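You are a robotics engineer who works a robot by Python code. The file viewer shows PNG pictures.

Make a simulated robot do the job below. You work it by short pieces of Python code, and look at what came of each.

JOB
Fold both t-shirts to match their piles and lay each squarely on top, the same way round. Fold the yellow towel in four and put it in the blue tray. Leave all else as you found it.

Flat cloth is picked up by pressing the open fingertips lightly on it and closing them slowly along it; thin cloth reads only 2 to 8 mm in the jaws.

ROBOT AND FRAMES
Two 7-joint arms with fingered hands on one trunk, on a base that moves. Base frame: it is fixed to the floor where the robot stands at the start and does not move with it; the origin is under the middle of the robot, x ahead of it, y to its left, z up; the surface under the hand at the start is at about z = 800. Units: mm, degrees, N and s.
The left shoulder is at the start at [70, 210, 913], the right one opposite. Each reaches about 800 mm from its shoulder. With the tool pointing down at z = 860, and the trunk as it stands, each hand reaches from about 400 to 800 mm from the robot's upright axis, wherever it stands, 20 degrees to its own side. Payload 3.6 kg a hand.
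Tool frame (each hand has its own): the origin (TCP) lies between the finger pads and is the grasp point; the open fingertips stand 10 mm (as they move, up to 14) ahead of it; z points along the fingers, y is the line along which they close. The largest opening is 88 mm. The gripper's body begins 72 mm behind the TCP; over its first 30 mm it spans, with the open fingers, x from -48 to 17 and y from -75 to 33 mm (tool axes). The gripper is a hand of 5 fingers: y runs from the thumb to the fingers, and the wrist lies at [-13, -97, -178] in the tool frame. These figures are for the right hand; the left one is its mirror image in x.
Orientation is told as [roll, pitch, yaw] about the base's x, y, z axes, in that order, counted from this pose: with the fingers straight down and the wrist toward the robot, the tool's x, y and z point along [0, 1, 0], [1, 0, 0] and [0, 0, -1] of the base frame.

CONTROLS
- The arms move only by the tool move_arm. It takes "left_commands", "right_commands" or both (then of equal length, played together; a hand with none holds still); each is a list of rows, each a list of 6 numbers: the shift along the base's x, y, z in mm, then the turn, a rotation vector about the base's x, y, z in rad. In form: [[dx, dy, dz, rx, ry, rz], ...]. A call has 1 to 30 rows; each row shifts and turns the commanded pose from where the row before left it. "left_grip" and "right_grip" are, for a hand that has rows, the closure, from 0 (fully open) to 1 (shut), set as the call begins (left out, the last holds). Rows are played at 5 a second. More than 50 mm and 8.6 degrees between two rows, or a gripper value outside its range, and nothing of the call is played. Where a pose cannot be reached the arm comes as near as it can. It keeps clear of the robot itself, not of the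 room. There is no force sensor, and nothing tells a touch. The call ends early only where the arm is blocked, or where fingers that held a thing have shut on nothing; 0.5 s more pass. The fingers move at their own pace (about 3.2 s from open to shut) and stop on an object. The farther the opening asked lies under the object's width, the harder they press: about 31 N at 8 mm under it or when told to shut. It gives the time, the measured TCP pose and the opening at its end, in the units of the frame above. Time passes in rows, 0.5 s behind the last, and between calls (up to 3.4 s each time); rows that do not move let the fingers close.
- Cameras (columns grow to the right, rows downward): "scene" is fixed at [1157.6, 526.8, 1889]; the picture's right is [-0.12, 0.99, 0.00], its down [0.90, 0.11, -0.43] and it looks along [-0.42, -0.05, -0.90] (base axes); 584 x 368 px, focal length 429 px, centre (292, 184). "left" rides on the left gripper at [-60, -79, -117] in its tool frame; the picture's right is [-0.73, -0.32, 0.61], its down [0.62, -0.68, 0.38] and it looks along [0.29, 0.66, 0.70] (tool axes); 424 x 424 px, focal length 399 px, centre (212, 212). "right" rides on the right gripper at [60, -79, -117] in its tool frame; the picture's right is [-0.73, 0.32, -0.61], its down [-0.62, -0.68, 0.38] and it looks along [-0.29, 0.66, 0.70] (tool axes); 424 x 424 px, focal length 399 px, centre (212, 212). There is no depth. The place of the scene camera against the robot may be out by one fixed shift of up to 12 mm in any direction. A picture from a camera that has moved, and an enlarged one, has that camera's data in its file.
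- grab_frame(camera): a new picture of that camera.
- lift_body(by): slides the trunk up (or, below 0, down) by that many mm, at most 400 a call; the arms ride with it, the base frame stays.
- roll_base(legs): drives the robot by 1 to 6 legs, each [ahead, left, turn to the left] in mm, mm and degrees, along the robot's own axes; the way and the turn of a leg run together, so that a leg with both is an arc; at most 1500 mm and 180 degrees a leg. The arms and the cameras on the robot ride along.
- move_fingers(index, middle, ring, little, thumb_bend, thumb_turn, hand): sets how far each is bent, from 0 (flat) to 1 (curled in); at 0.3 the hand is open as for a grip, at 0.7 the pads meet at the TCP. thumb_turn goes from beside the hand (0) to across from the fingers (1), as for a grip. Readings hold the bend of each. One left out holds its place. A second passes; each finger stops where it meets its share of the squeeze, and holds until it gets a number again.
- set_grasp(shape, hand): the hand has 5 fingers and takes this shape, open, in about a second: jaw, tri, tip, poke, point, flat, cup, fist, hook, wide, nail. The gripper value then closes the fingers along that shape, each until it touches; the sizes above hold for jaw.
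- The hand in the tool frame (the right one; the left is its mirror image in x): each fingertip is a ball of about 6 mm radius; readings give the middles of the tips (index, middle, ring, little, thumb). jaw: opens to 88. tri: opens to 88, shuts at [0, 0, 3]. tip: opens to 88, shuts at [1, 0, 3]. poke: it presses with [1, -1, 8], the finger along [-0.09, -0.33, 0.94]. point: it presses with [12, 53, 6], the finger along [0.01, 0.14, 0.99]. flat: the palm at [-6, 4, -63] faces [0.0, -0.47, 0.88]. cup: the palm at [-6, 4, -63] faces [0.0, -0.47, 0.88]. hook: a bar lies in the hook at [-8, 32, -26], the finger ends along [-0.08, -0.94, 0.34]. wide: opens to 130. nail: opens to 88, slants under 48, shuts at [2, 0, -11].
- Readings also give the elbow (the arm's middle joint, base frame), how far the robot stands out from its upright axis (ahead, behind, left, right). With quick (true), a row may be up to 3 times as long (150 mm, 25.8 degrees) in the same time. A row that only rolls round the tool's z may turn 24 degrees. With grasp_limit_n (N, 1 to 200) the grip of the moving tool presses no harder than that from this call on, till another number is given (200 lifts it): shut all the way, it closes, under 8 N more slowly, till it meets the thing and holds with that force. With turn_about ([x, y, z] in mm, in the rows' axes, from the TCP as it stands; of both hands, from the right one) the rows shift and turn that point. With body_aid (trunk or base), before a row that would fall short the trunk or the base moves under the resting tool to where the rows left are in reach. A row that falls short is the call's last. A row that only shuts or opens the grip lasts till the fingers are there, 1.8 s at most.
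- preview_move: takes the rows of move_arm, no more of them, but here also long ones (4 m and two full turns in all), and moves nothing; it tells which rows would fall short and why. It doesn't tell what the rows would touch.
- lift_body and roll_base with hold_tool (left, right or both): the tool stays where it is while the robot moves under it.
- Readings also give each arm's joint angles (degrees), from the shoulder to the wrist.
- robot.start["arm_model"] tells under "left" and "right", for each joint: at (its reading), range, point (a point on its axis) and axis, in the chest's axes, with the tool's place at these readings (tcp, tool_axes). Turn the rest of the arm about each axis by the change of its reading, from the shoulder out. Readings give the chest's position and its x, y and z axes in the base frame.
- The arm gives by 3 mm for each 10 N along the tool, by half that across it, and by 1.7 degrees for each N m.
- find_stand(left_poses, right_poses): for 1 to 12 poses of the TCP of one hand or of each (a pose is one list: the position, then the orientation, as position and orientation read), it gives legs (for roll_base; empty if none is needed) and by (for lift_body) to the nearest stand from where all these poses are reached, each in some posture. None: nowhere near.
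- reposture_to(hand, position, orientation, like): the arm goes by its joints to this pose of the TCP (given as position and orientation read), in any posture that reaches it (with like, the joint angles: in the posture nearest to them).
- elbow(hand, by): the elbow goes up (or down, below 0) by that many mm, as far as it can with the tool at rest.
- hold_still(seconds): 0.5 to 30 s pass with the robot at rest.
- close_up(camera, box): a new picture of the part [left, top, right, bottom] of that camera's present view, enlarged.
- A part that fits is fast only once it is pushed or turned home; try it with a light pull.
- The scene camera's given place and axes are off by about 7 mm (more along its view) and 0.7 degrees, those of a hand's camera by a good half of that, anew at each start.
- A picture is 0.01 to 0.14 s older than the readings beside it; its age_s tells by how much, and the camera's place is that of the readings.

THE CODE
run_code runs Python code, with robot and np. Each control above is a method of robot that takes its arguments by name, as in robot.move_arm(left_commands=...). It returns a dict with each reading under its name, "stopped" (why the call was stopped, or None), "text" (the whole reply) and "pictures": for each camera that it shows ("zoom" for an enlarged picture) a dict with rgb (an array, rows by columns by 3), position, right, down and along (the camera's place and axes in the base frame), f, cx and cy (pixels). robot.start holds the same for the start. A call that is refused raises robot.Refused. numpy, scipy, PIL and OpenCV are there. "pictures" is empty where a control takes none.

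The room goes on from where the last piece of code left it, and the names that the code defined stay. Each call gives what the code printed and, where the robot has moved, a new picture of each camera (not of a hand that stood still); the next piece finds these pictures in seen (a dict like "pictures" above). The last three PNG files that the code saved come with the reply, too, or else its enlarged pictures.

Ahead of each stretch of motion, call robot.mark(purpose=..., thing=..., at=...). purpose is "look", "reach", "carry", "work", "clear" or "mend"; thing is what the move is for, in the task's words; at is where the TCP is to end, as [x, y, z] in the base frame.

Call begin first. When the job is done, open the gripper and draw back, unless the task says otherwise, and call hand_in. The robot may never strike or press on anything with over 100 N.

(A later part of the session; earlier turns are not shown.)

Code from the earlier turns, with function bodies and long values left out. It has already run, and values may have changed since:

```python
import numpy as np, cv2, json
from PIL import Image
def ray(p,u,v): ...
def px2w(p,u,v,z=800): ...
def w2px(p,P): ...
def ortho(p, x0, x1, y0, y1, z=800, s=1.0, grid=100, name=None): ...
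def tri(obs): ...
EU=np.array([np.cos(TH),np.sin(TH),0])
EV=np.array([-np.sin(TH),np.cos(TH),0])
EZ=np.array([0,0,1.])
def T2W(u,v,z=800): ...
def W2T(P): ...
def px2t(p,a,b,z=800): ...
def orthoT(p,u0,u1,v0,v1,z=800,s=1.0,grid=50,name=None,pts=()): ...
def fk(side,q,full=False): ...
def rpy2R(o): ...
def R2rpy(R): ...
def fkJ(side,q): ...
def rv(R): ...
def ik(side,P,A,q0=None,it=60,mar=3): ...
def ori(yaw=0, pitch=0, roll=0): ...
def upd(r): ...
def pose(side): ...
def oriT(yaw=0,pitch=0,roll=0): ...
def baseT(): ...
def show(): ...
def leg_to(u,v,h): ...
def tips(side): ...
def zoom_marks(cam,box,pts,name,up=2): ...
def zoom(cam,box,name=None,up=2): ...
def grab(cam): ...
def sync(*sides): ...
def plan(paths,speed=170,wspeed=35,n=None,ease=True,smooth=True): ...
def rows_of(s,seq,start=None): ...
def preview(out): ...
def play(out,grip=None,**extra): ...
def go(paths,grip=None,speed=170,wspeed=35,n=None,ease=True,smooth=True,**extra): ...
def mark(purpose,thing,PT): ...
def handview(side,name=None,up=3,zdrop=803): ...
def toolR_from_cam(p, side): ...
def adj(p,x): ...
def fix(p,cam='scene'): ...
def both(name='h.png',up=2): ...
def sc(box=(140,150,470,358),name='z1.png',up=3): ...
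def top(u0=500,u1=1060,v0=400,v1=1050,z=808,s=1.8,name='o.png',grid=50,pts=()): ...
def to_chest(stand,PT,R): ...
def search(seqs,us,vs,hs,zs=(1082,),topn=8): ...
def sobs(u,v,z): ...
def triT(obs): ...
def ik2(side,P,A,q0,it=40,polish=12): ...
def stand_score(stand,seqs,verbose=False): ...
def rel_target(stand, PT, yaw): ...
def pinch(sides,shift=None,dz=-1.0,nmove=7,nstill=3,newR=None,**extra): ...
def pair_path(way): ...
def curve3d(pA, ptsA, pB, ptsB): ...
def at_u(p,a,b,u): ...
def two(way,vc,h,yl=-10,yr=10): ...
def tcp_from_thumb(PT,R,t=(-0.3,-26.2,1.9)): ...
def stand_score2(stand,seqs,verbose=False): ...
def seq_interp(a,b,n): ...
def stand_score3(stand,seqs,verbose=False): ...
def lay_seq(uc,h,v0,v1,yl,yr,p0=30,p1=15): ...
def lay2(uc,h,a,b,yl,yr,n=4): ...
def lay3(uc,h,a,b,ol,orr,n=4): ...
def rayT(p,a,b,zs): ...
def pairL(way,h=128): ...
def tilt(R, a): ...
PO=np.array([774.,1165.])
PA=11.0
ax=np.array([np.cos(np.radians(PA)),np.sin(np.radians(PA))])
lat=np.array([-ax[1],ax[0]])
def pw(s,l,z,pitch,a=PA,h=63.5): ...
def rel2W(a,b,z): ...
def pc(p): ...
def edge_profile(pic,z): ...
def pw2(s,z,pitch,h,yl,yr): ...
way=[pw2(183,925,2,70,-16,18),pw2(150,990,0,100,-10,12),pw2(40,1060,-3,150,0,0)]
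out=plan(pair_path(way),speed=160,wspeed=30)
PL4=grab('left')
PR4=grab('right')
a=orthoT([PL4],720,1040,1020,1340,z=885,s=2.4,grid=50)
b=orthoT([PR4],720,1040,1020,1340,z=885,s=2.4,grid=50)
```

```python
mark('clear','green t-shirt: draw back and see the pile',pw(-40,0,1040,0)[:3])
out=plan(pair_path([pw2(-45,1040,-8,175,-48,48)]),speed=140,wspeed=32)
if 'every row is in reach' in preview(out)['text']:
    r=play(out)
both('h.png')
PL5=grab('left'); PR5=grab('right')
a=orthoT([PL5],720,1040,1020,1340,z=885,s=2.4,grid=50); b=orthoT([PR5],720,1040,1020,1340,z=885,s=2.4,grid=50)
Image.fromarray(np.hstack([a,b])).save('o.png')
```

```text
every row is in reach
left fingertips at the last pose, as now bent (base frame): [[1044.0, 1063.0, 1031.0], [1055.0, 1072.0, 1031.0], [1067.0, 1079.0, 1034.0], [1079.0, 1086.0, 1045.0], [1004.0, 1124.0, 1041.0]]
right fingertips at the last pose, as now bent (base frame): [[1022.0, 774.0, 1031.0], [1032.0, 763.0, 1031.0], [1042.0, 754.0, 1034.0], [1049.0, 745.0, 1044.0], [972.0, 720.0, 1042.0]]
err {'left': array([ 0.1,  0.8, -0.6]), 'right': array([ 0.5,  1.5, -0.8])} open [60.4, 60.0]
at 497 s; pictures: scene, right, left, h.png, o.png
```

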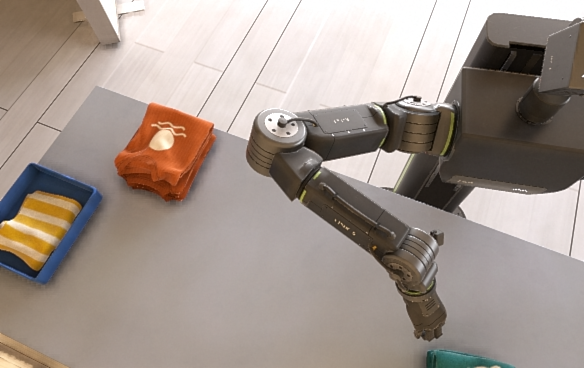

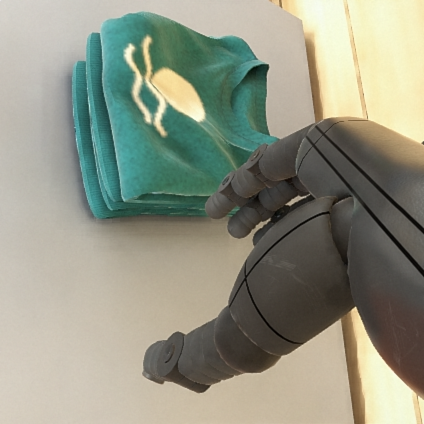

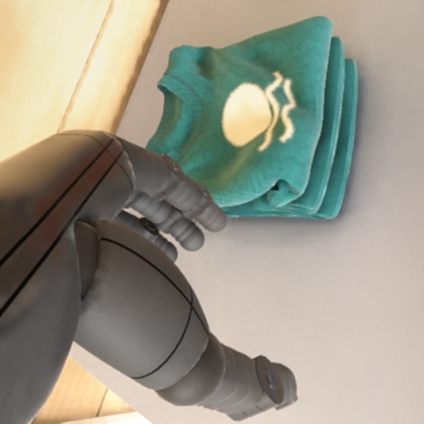

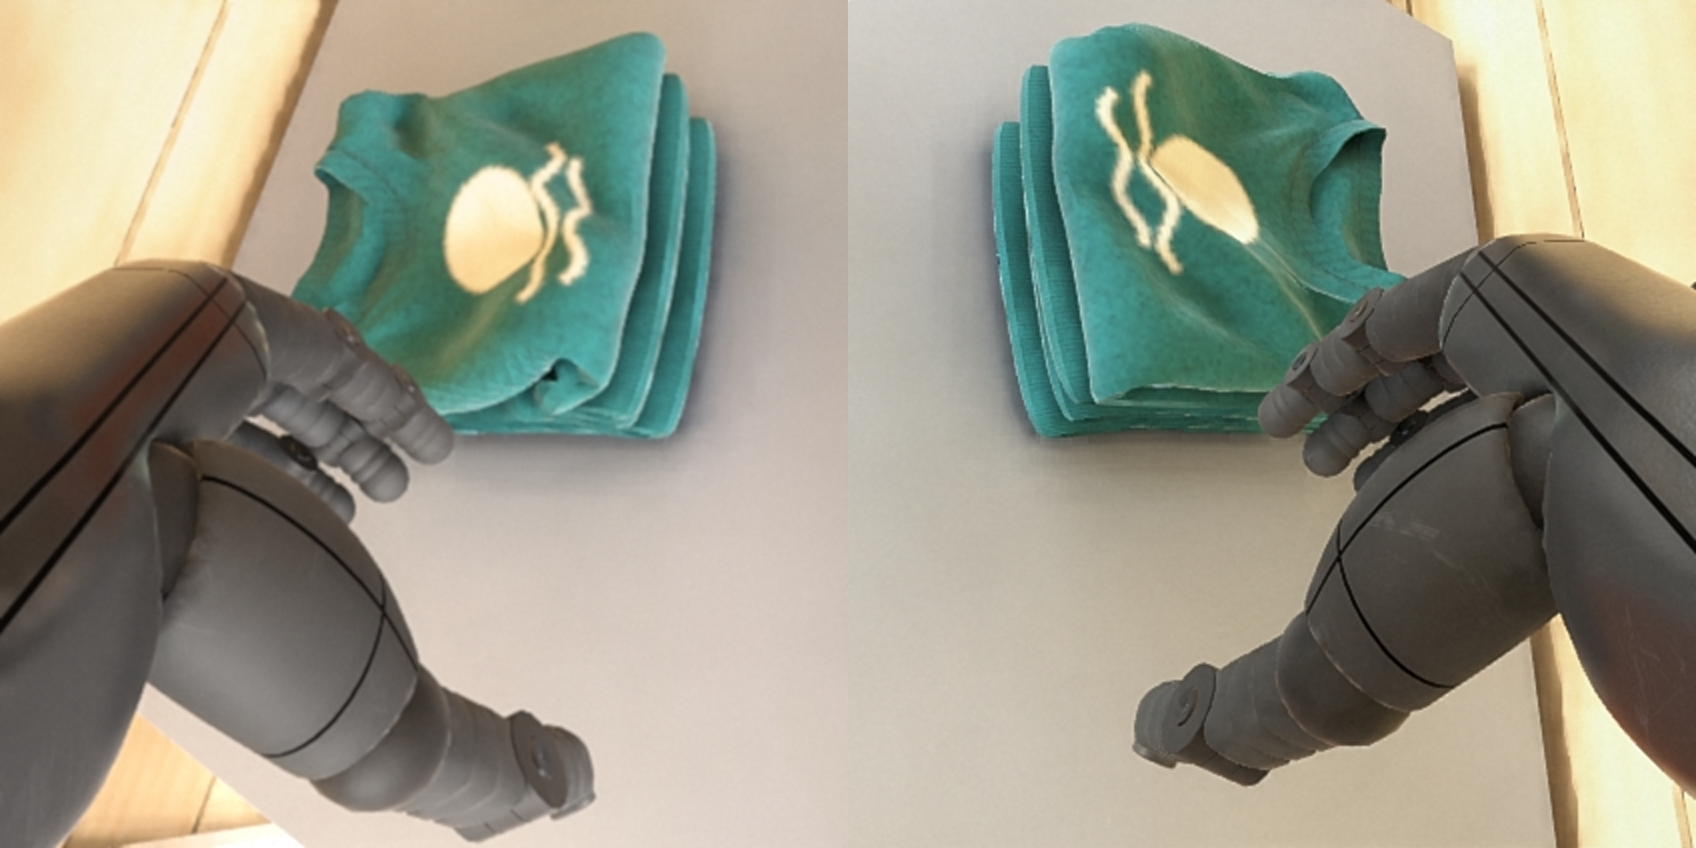

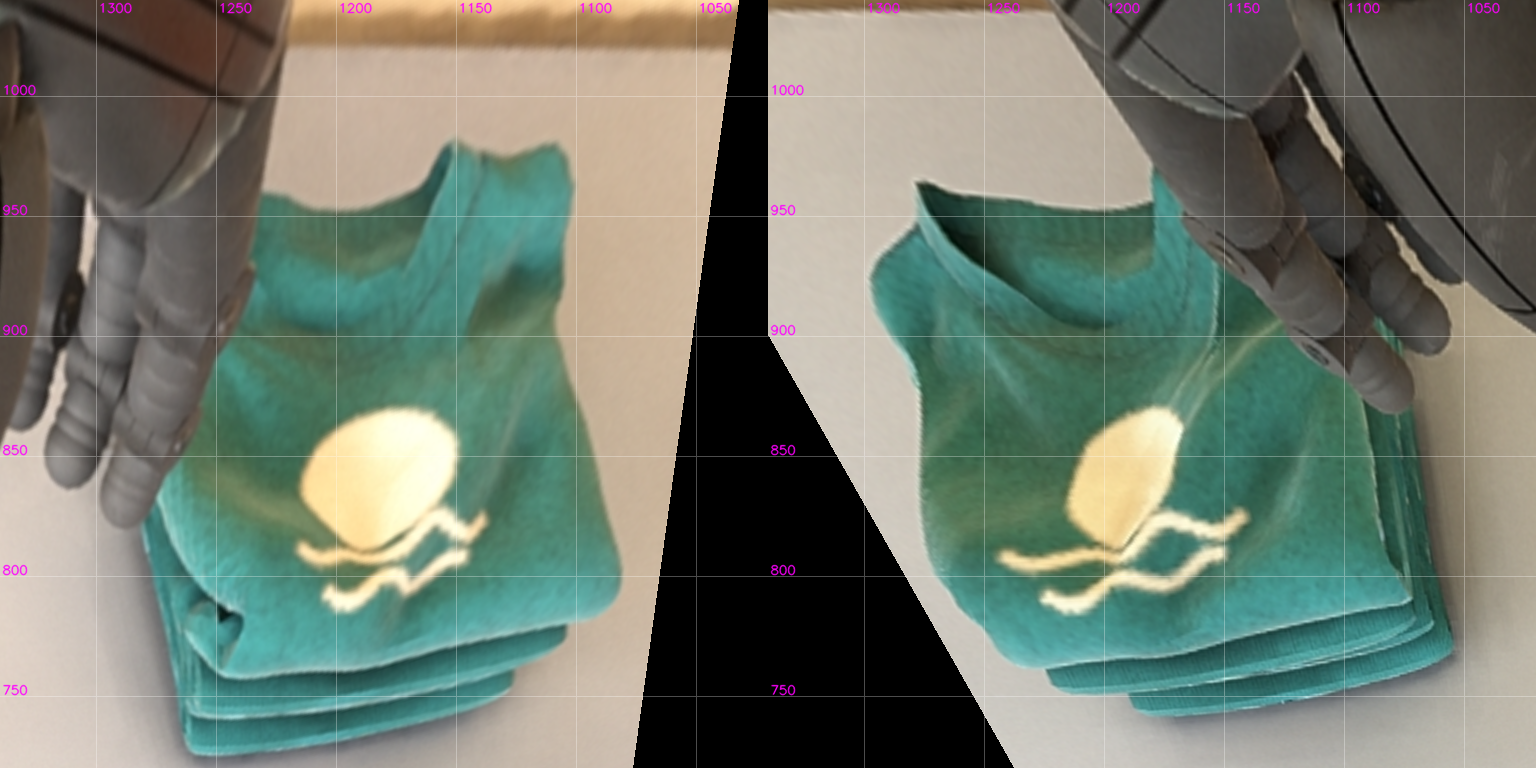

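```python
def T2(a,b,c,d): 
    q,e=triT([(PL5,a/2,b/2),(PR5,(c-848)/2,d/2)]); return pc(q).tolist(),e.round(1).tolist()
print('wave1 R',T2(552,146,1180,272),'wave1 L',T2(520,300,1146,72))
print('wave2 R',T2(578,161,1148,246),'wave2 L',T2(563,279,1112,92))
print('circle bottom',T2(545,240,1152,160),'circle top',T2(462,185,1255,238))
print('fold corner R',T2(660,42,1098,398),'fold corner L',T2(608,385,1054,50))
q,e=triT([(PL4,711/2,235/2),(PR5,(1386-848)/2,129/2)]); print('collar L',pc(q),e)
q,e=triT([(PR4,(978-848)/2,210/2),(PL5,315/2,168/2)]); print('collar R',pc(q),e)
q,e=triT([(PR4,(1038-848)/2,300/2),(PL5,343/2,100/2)]); print('sh R',pc(q),e)
zoom('scene',[95,85,235,215],'zo.png',up=2)
zoom('scene',[0,150,120,295],'zt.png',up=2)
pl=zoom('left',[130,0,380,240],'zl.png',up=2)
```

```text
wave1 R ([45.0, -35.0, 887.0], [1.6, 1.6]) wave1 L ([35.0, 52.0, 906.0], [0.4, 0.4])
wave2 R ([30.0, -24.0, 887.0], [2.0, 2.0]) wave2 L ([19.0, 42.0, 901.0], [0.4, 0.4])
circle bottom ([37.0, 17.0, 892.0], [1.6, 1.6]) circle top ([85.0, -17.0, 894.0], [0.9, 0.9])
fold corner R ([4.0, -89.0, 874.0], [0.9, 0.9]) fold corner L ([6.0, 79.0, 875.0], [1.6, 1.6])
collar L [182.  54. 908.] [0.6 0.6]
collar R [188. -44. 897.] [1.2 1.2]
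sh R [175. -85. 897.] [1.4 1.4]
at 497 s; pictures: zo.png, zt.png, zl.png
```

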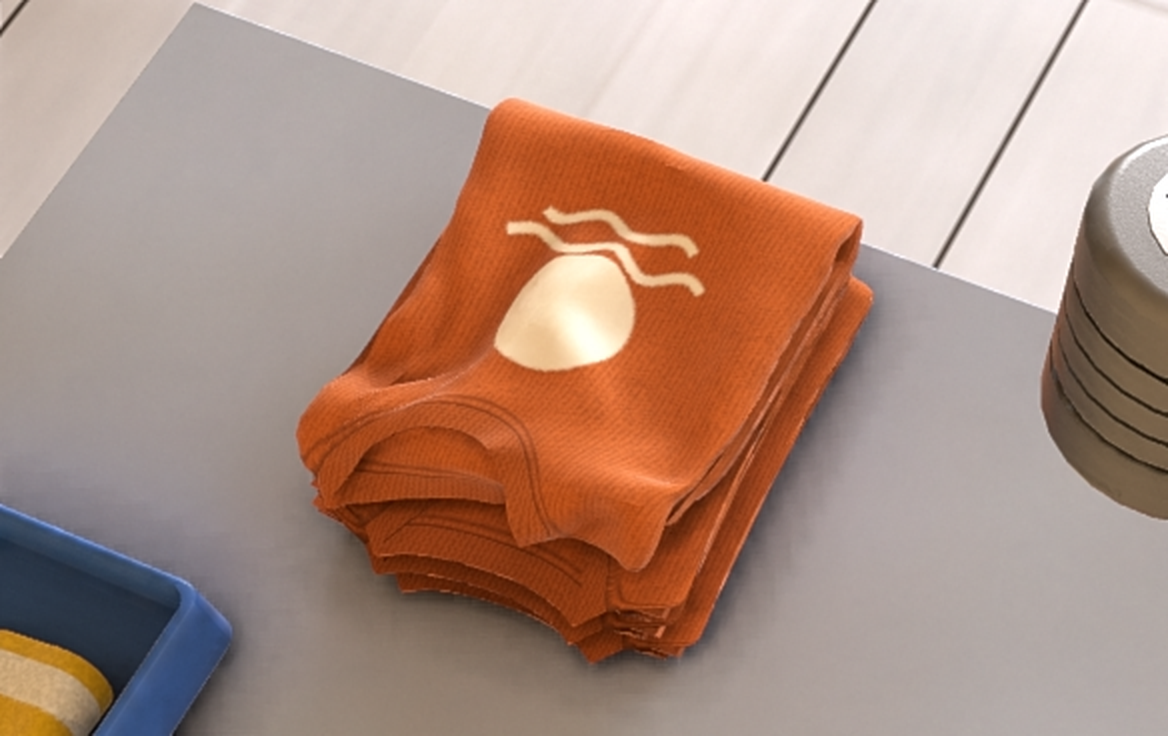

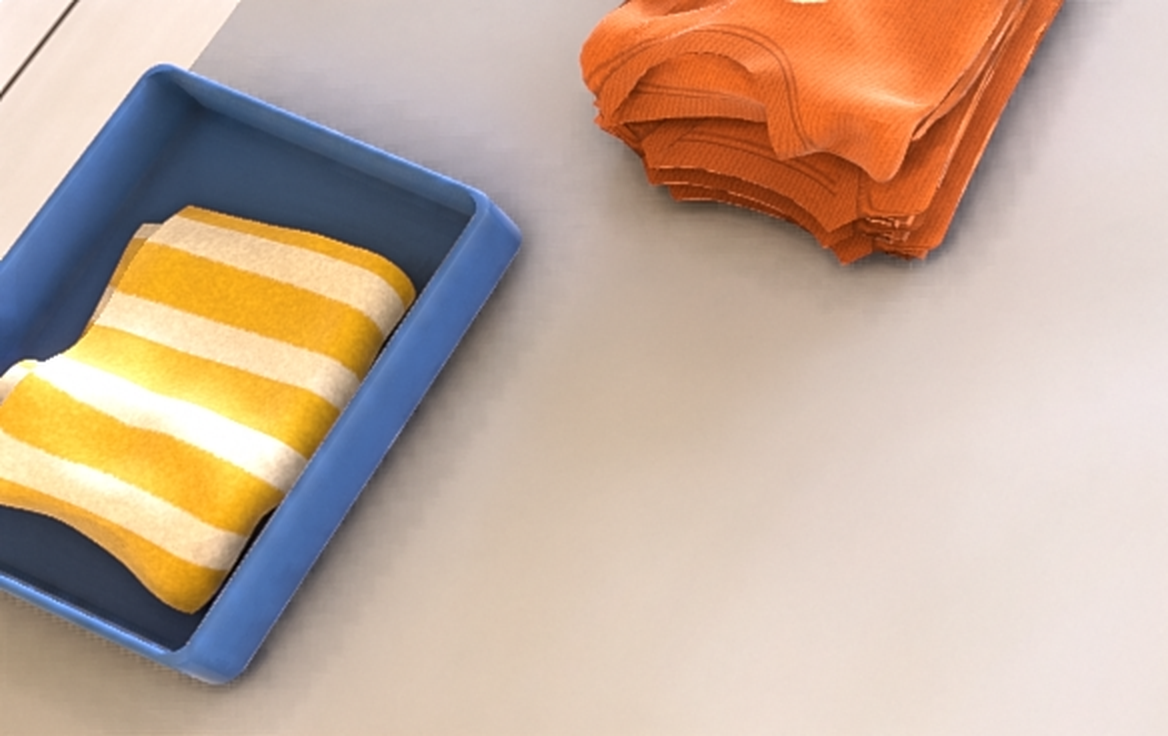

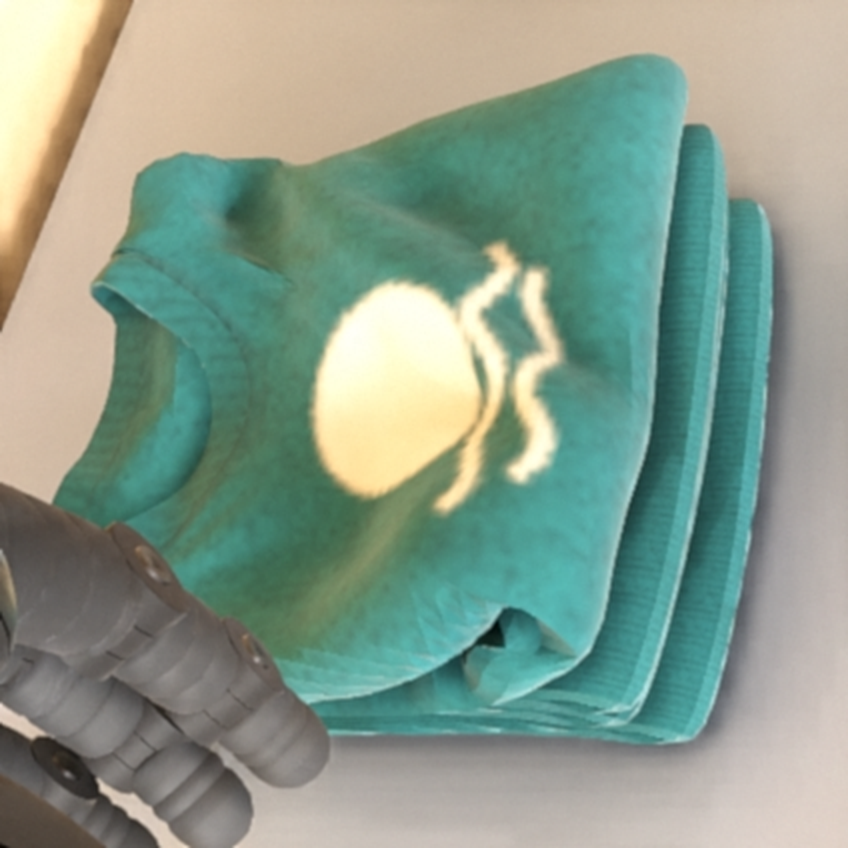

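```python
from scipy.ndimage import gaussian_filter
zl=[zoom('left',[130,0,380,240])]; zr=[zoom('right',[60,0,300,230])]
def pile_ortho(pic,z,s0=-30,s1=230,l0=-120,l1=120,sc=2):
    ss=s1-(np.arange(int((s1-s0)*sc))+.5)/sc; ls=l1-(np.arange(int((l1-l0)*sc))+.5)/sc
    S_,L_=np.meshgrid(ss,ls,indexing='ij')
    U=PO[0]+S_*ax[0]+L_*lat[0]; V=PO[1]+S_*ax[1]+L_*lat[1]
    P=U[...,None]*EU+V[...,None]*EV+z*EZ
    uv=w2px(pic,P).astype(np.float32)
    return cv2.remap(pic['rgb'],uv[...,0]-.5,uv[...,1]-.5,cv2.INTER_CUBIC)
def hmap(pa,pb,zs=np.arange(850,935,1.0),w=9):
    sc=[]
    for z in zs:
        A=pile_ortho(pa,z)[...,1].astype(float); B=pile_ortho(pb,z)[...,1].astype(float)
        A=np.log(A+5);B=np.log(B+5)
        A=gaussian_filter(A,1.5)-gaussian_filter(A,6); B=gaussian_filter(B,1.5)-gaussian_filter(B,6)
        A=np.tanh(A/0.03); B=np.tanh(B/0.03)
        sc.append(gaussian_filter(A*B,w)/np.sqrt(gaussian_filter(A*A,w)*gaussian_filter(B*B,w)+1e-9))
    sc=gaussian_filter(np.array(sc),(1,0,0)); return zs[sc.argmax(0)],sc.max(0)
H,C=hmap(zl[0],zr[0])
np.set_printoptions(linewidth=200)
print('   l:',list(range(90,-91,-15)))
for s in range(190,-1,-15):
    print(s,[ (int(H[(230-s)*2,(120-l)*2]) if C[(230-s)*2,(120-l)*2]>0.45 else '---') for l in range(90,-91,-15)])
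im=cv2.applyColorMap(np.clip((H-850)*3,0,255).astype(np.uint8),cv2.COLORMAP_JET)[...,::-1].copy(); im[C<0.4]=0
Image.fromarray(np.hstack([im,pile_ortho(zl[0],895),pile_ortho(zr[0],895)])).save('o.png')
```

```text
l: [90, 75, 60, 45, 30, 15, 0, -15, -30, -45, -60, -75, -90]
190 ['---', 891, '---', '---', '---', 892, 885, 884, '---', '---', '---', '---', '---']
175 [851, 866, '---', '---', 894, 889, 886, 890, 933, 934, '---', '---', 865]
160 [888, 865, '---', 923, 890, 877, 886, 888, 934, '---', '---', 898, '---']
145 ['---', '---', '---', 905, 885, 881, 888, '---', '---', '---', '---', '---', '---']
130 [894, 907, '---', 886, 885, 884, 889, 885, '---', 894, '---', 869, '---']
115 ['---', 891, 884, 887, 887, 885, 884, '---', 897, 892, 892, '---', '---']
100 [932, '---', 883, 884, 886, 885, 885, '---', '---', '---', '---', '---', '---']
85 ['---', '---', '---', 883, 884, 885, 889, 892, '---', 850, 870, '---', '---']
70 ['---', '---', '---', 886, 885, '---', 902, '---', 874, 868, 869, '---', '---']
55 ['---', '---', 901, 881, 890, '---', '---', 901, 916, 891, 890, '---', 909]
40 [901, '---', 905, 902, 888, 871, 934, 892, 890, 888, '---', '---', 907]
25 ['---', 929, 904, 901, 898, '---', 891, 890, '---', '---', '---', 925, '---']
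10 ['---', 907, 850, 855, 856, 915, 886, 872, '---', '---', '---', '---', '---']
at 497 s; pictures: o.png
```

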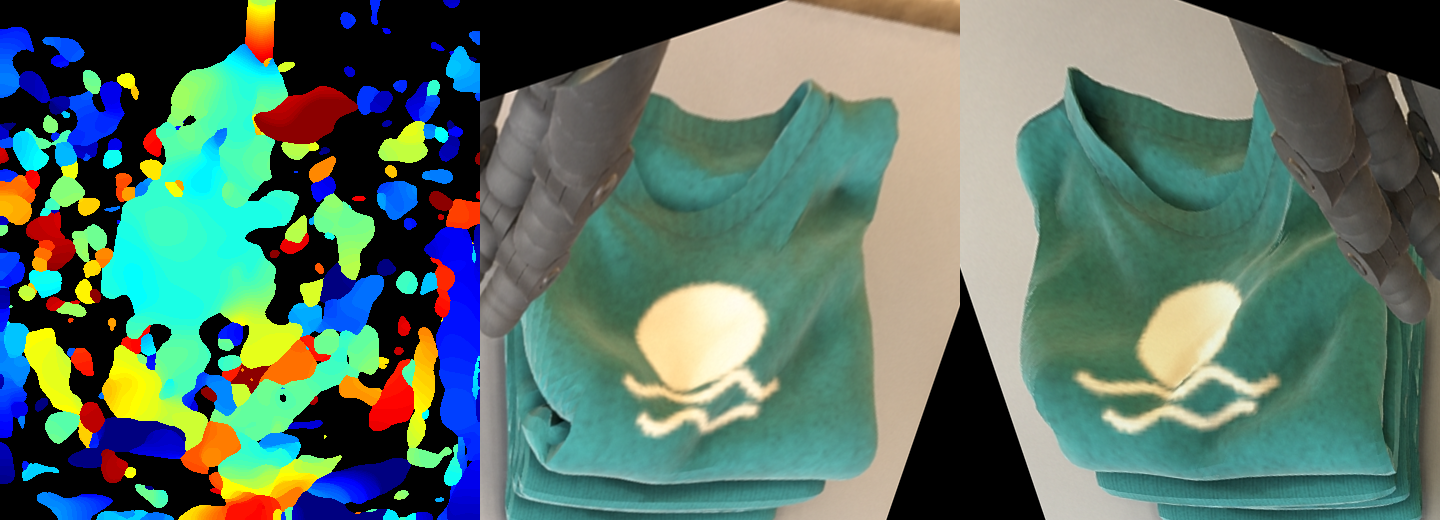

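```python
def PP(s,l,z):
    m=PO+s*ax+l*lat; return (m[0],m[1],z)
Rs=oriT(PA,9)
mark('work','green t-shirt: smooth it on its pile',PP(40,42,879))
out=plan({'left':[(PP(15,90,990),oriT(PA-18,3)),(PP(40,42,935),Rs),(PP(40,42,880),Rs)]},speed=110,wspeed=32)
if 'every row is in reach' in preview(out)['text']:
    r=play(out,grip={'left':0.75})
print([pc(t).tolist() for t in W2T(tips('left'))], pc(W2T(pose('left')[0])))
both('h.png')
```

```text
every row is in reach
left fingertips at the last pose, as now bent (base frame): [[1137.0, 947.0, 882.0], [1138.0, 961.0, 882.0], [1139.0, 975.0, 885.0], [1139.0, 988.0, 896.0], [1065.0, 958.0, 870.0]]
err {'left': array([-0.4,  0.2,  1.9])} open [21.6]
[[57.0, 37.0, 882.0], [57.0, 51.0, 882.0], [56.0, 65.0, 885.0], [56.0, 78.0, 894.0], [24.0, 42.0, 877.0]] [ 40.  42. 882.]
at 500 s; pictures: scene, left, h.png
```

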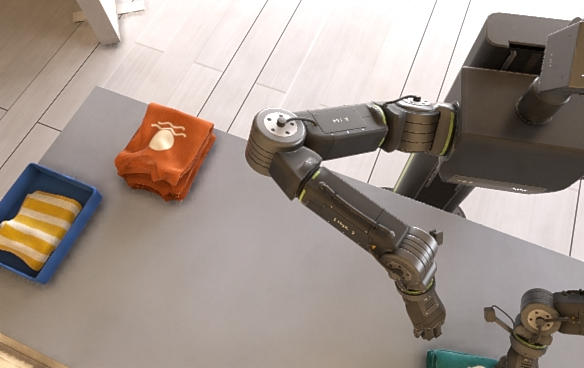

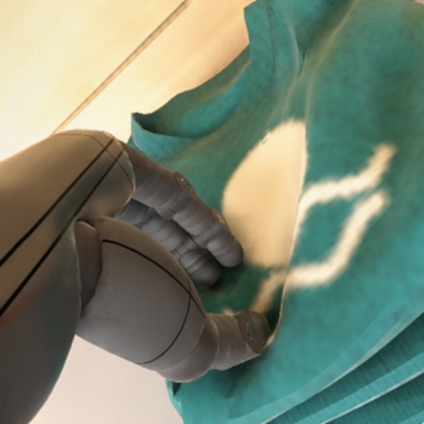

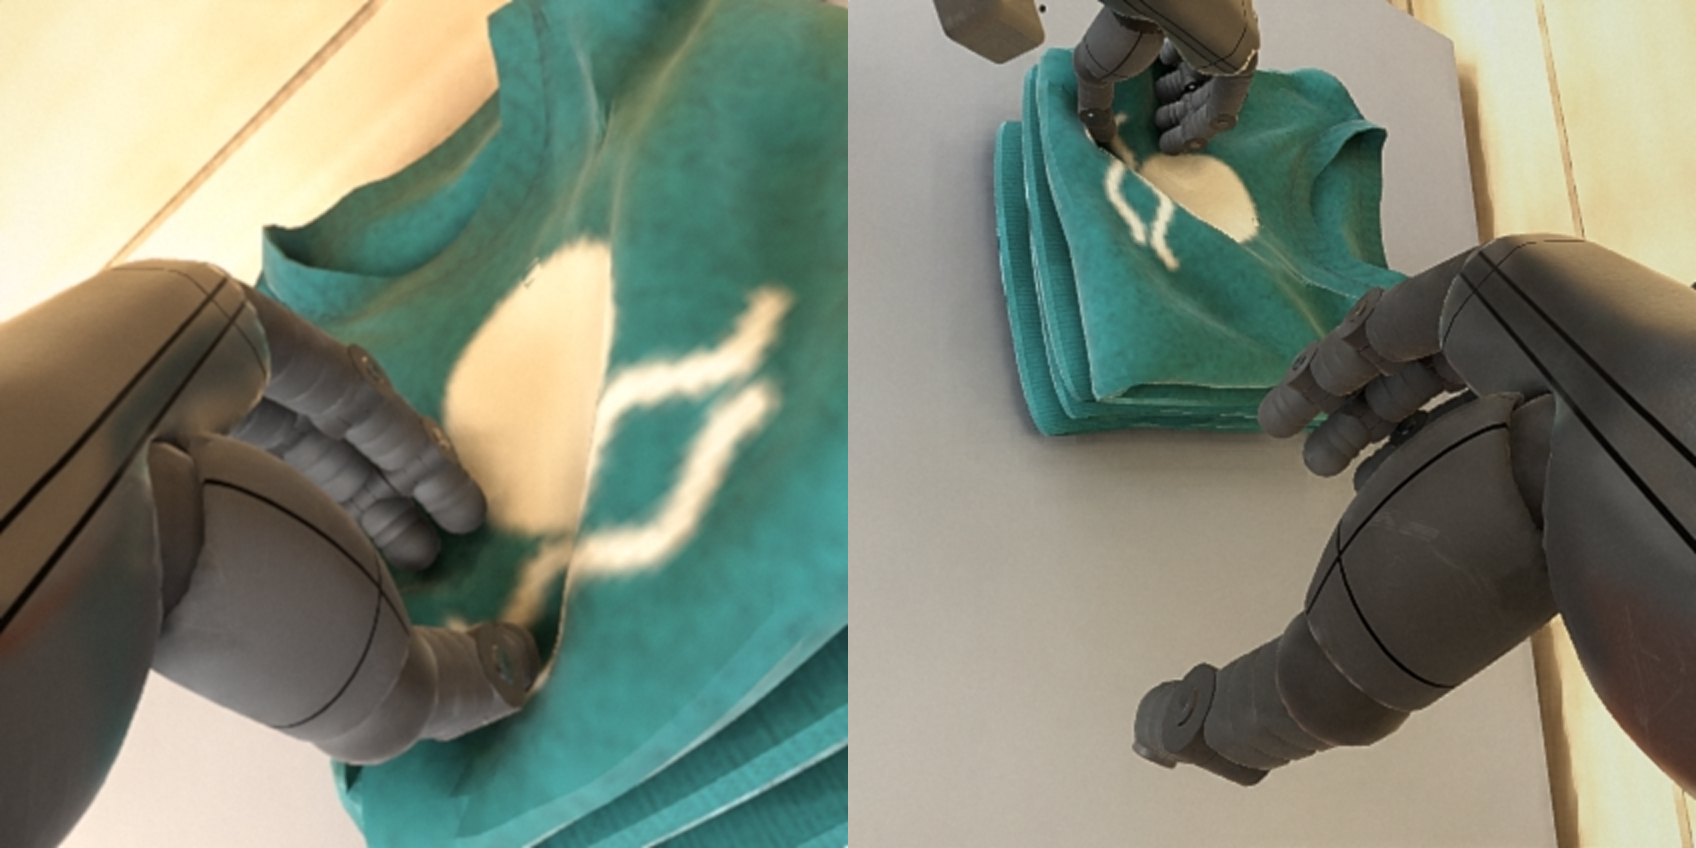

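```python
mark('work','green t-shirt: smooth it on its pile',PP(71,42,881))
r=go({'left':[(PP(71,42,881),oriT(PA,5))]},grip={'left':0.0},n=10,ease=False)
print([pc(t).tolist() for t in W2T(tips('left'))], pc(W2T(pose('left')[0])))
both('h.png')
```

```text
err {'left': array([ 0.5,  0.6, -0.5])} open [81.4]
[[122.0, 37.0, 883.0], [122.0, 51.0, 881.0], [121.0, 65.0, 885.0], [118.0, 79.0, 901.0], [23.0, 42.0, 874.0]] [ 72.  42. 880.]
at 502 s; pictures: scene, left, h.png
```

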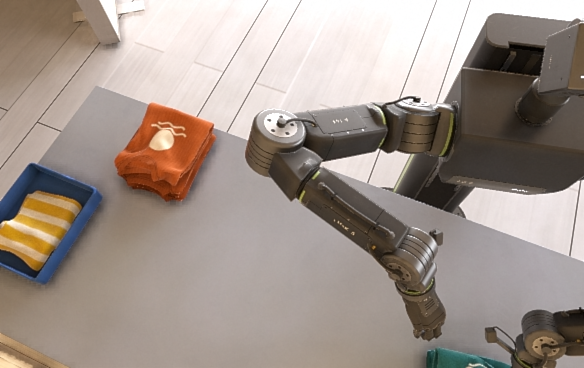

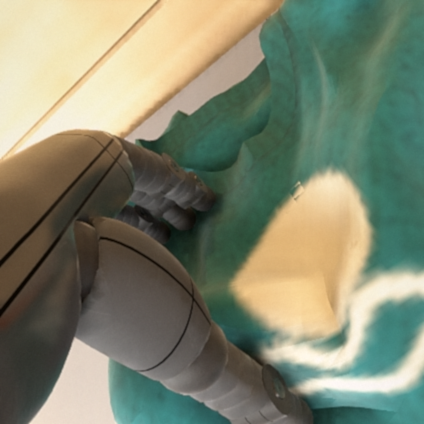

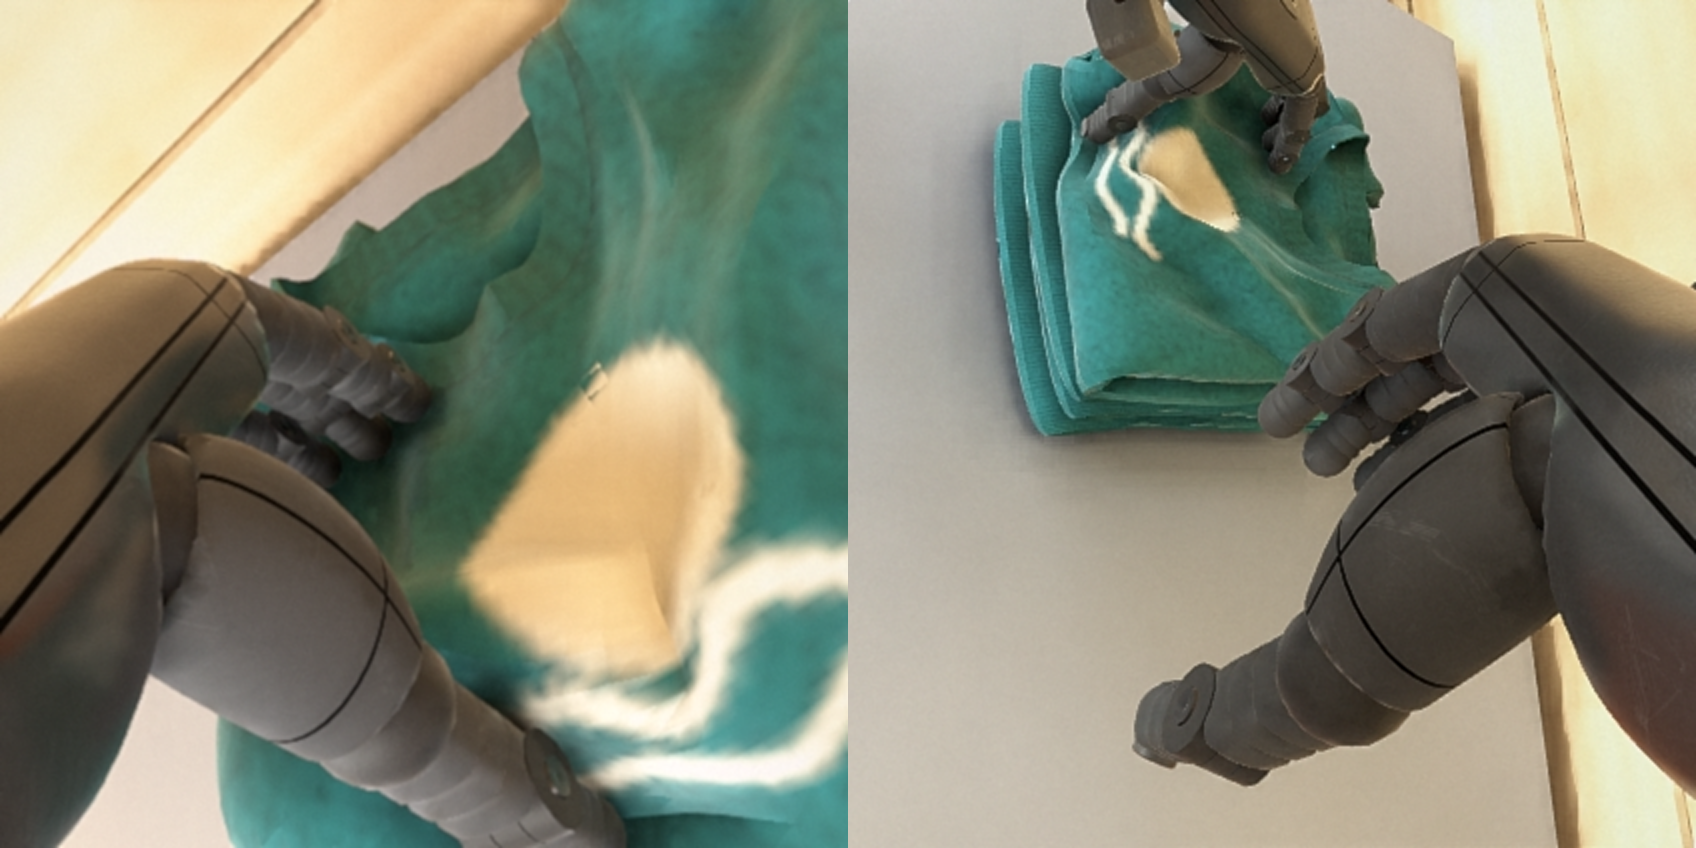

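```python
mark('clear','green t-shirt: lift off and draw back',PP(-45,175,1040))
wl=pair_path([pw2(-45,1040,-8,175,-48,48)])['left'][0]
out=plan({'left':[(PP(71,44,925),oriT(PA,4)),(PP(30,100,995),oriT(PA-22,-2)),wl]},speed=130,wspeed=35)
if 'every row is in reach' in preview(out)['text']:
    r=play(out)
both('h.png')
zl=[zoom('left',[130,0,380,240])]; zr=[zoom('right',[60,0,300,230])]
PL6=grab('left'); PR6=grab('right')
def gridded(im):
    im=im.copy(); ov=im.copy()
    for s in range(0,231,50): cv2.line(ov,(0,(230-s)*3),(720,(230-s)*3),(255,255,255),1); cv2.putText(im,str(s),(2,(230-s)*3-2),0,0.45,(255,0,255),1)
    for l in range(-100,101,50): cv2.line(ov,((120-l)*3,0),((120-l)*3,780),(255,255,255),1); cv2.putText(im,str(l),((120-l)*3+2,12),0,0.45,(255,0,255),1)
    return cv2.addWeighted(ov,0.3,im,0.7,0)
Image.fromarray(np.hstack([gridded(pile_ortho(zl[0],882,sc=3)),gridded(pile_ortho(zr[0],882,sc=3))])).save('o.png')
```

```text
every row is in reach
left fingertips at the last pose, as now bent (base frame): [[1053.0, 1052.0, 1030.0], [1064.0, 1061.0, 1028.0], [1075.0, 1069.0, 1032.0], [1087.0, 1078.0, 1048.0], [997.0, 1133.0, 1044.0]]
err {'left': array([ 0.5,  0.9, -0.8])} open [81.0]
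at 510 s; pictures: scene, left, h.png, o.png
```

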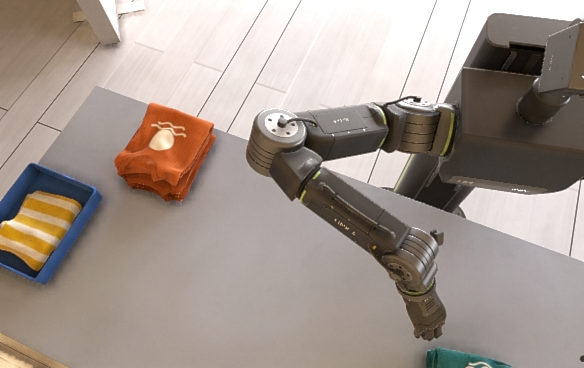

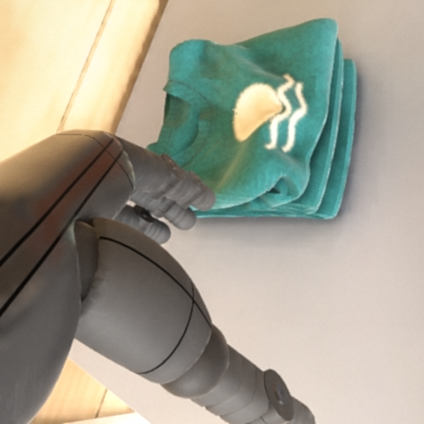

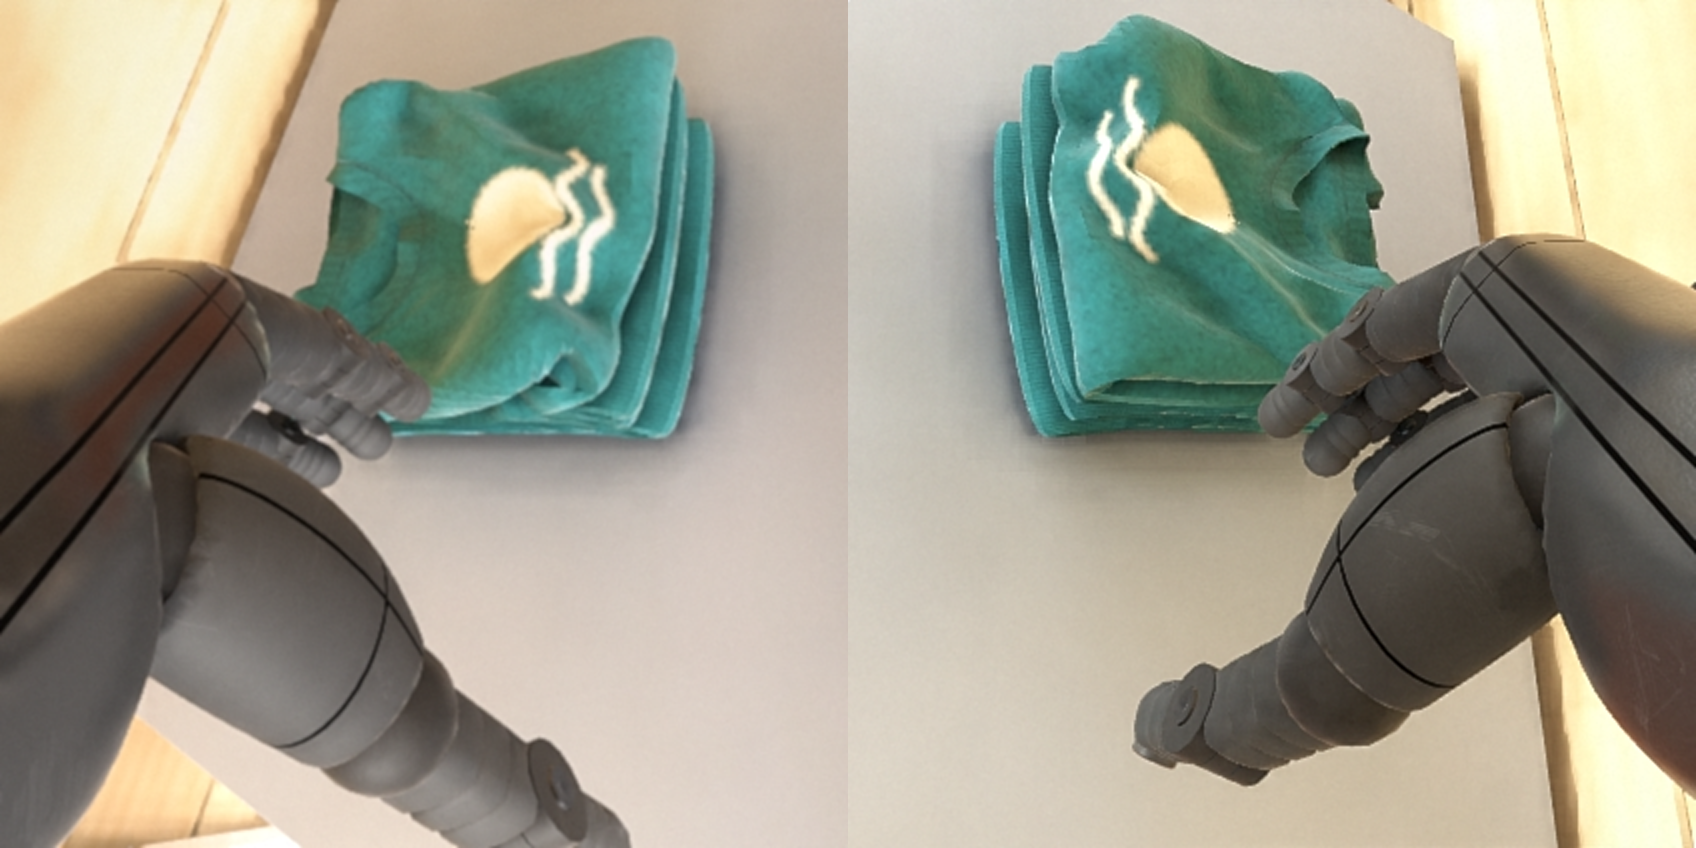

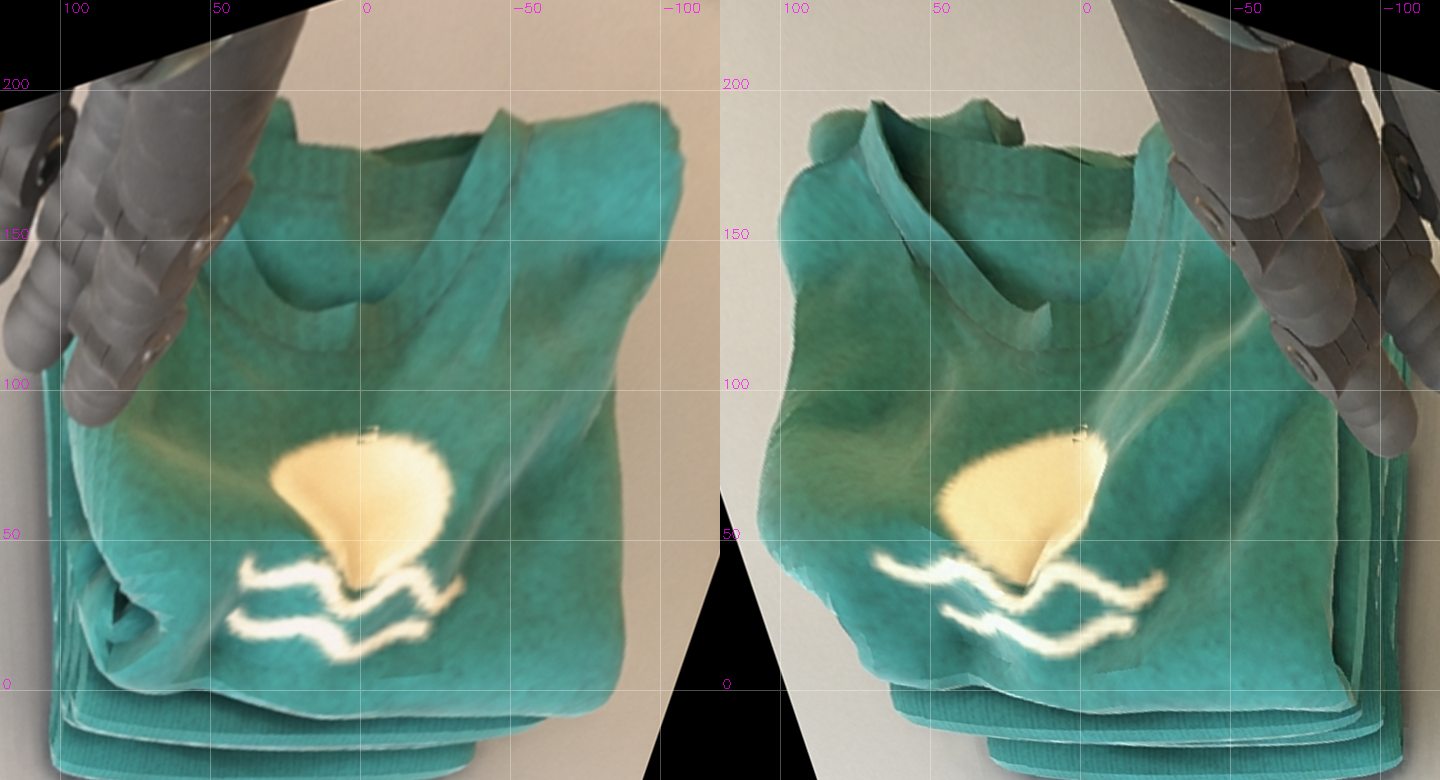

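```python
H,C=hmap(zl[0],zr[0],w=8)
print('   l:',list(range(90,-91,-15)))
for s in range(190,-1,-15):
    print(s,[ (int(H[(230-s)*2,(120-l)*2]) if C[(230-s)*2,(120-l)*2]>0.5 else '---') for l in range(90,-91,-15)])
Image.fromarray(np.hstack([cv2.resize(z_[0]['rgb'],None,fx=2,fy=2,interpolation=cv2.INTER_CUBIC) for z_ in (zl,zr)])).save('z.png')
Image.fromarray(np.hstack([gridded(pile_ortho(zl[0],905,sc=3)),gridded(pile_ortho(zr[0],905,sc=3))])).save('o.png')
```

```text
l: [90, 75, 60, 45, 30, 15, 0, -15, -30, -45, -60, -75, -90]
190 ['---', 852, 850, '---', '---', 881, 881, 917, '---', '---', '---', '---', '---']
175 ['---', 869, '---', '---', '---', '---', 886, 930, 934, '---', '---', '---', '---']
160 ['---', 879, 906, '---', 887, 887, 898, '---', '---', '---', '---', '---', 904]
145 ['---', '---', 871, '---', 882, 880, 883, 932, '---', 857, '---', '---', '---']
130 ['---', '---', '---', 879, 881, 882, 896, '---', 864, '---', '---', '---', '---']
115 [930, 902, 858, 879, 882, 887, '---', 884, '---', 895, 893, '---', '---']
100 [934, '---', '---', 850, '---', 884, 884, 883, '---', '---', 899, '---', '---']
85 [881, '---', '---', '---', 885, 883, 884, 920, '---', 928, '---', '---', 878]
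70 ['---', '---', '---', '---', 888, 886, 893, '---', 924, 854, 890, '---', 879]
55 ['---', 933, '---', '---', 928, 866, 907, 900, 880, '---', 889, 929, 879]
40 [901, '---', 906, 905, 902, 870, 911, 901, 912, '---', 893, '---', 880]
25 [893, 896, 903, 894, 900, '---', 898, '---', 888, '---', '---', 924, 881]
10 ['---', 908, '---', 860, 861, 857, 886, 887, 866, '---', '---', '---', '---']
at 510 s; pictures: z.png, o.png
```

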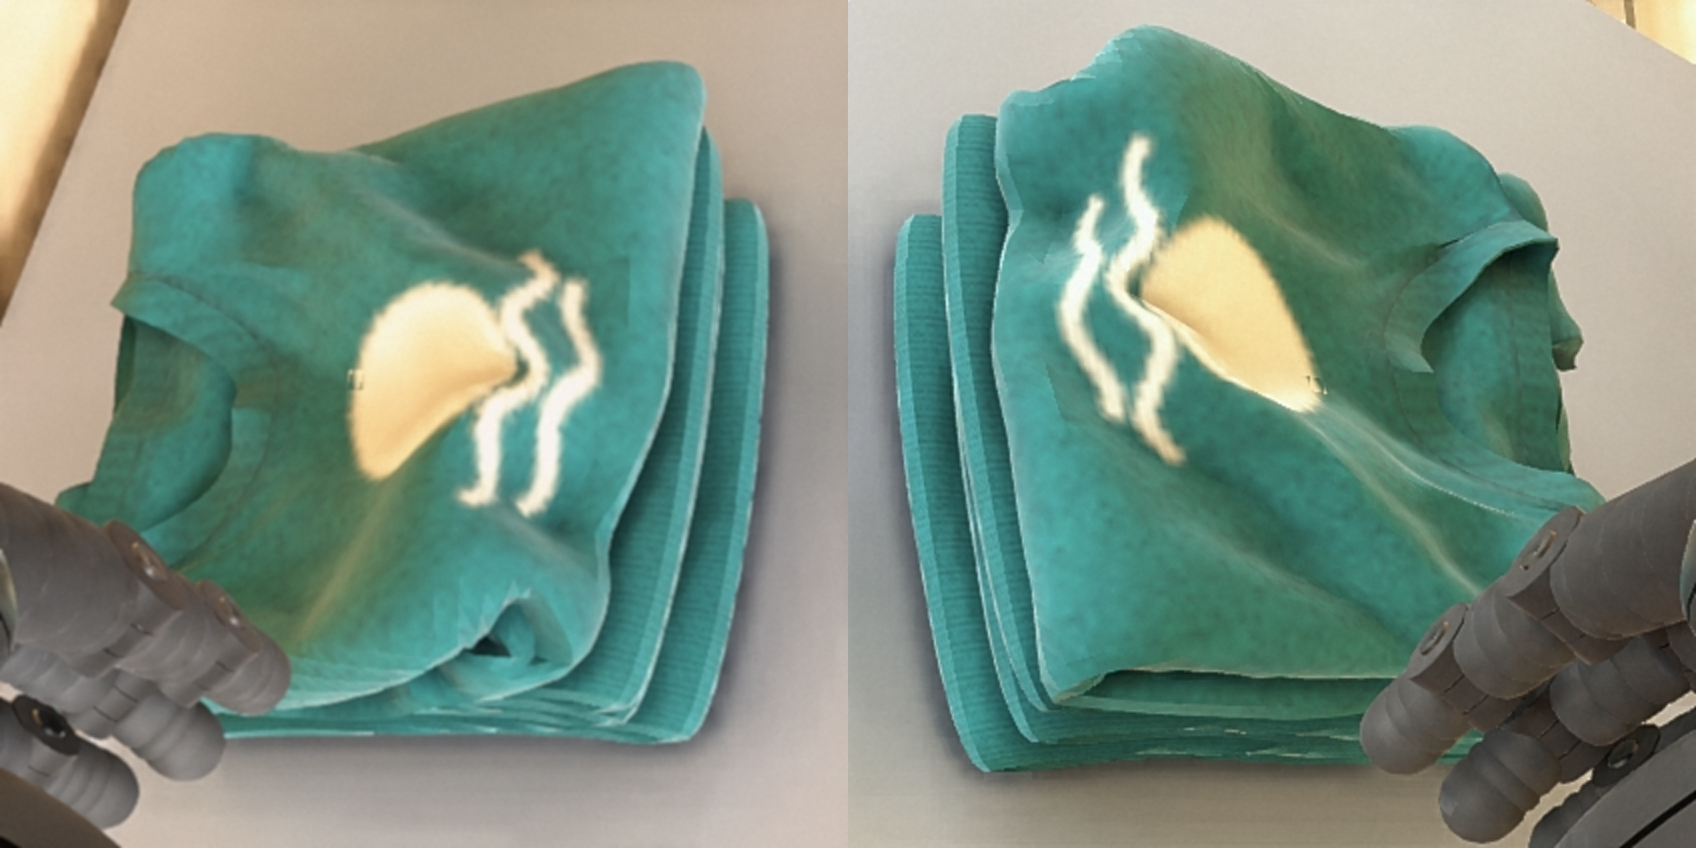

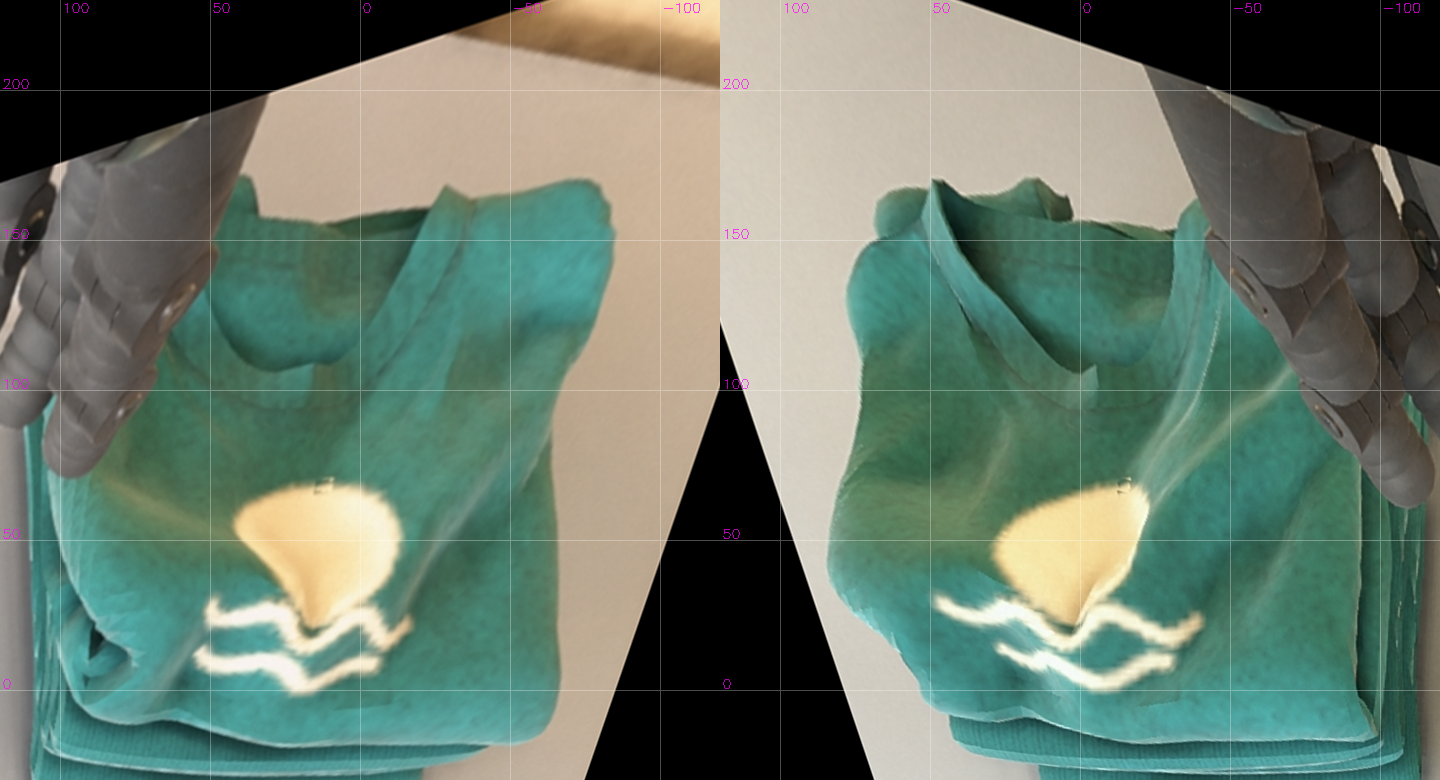

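```python
palm=np.array([6,4,-63.])
Rf=oriT(PA-85,28)
print('palm normal',W2T(Rf@np.array([0,-0.47,0.88])).round(2))
def from_palm(PT,R): return tuple(W2T(T2W(*PT)-R@palm))
pp=[(from_palm(PP(40,85,1010),Rf),Rf),(from_palm(PP(44,62,945),Rf),Rf),(from_palm(PP(44,62,877),Rf),Rf)]
out=plan({'left':pp},speed=110,wspeed=32)
t=preview(out)['text']
print(stand_score2((321,1048.5,12.7,1137),{'left':pp},True))
P,R=out['left'][-1]
for nm,q in [('cam',[-60,-79,-117]),('wrist',[13,-97,-178]),('tip',[9,95,-14])]:
    print(nm,pc(W2T(P+R@np.array(q))))
```

```text
palm normal [-0.  0. -1.]
every row is in reach
left fingertips at the last pose, as now bent (base frame): [[1096.0, 904.0, 840.0], [1110.0, 903.0, 838.0], [1124.0, 905.0, 842.0], [1138.0, 914.0, 855.0], [1100.0, 993.0, 794.0]]
left [ 798. 1229.  952.] [ 67.  49. -72.  96. 130. -49. -63.] 32
left [ 807. 1208.  887.] [ 59.  43. -70.  91. 125. -47. -68.] 34
left [ 807. 1208.  819.] [ 50.  39. -66.  83. 123. -48. -76.] 33
31.813696891430496
cam [-30. 155. 886.]
wrist [ 38. 205. 931.]
tip [ 56. -41. 876.]
at 512 s; pictures: scene
```

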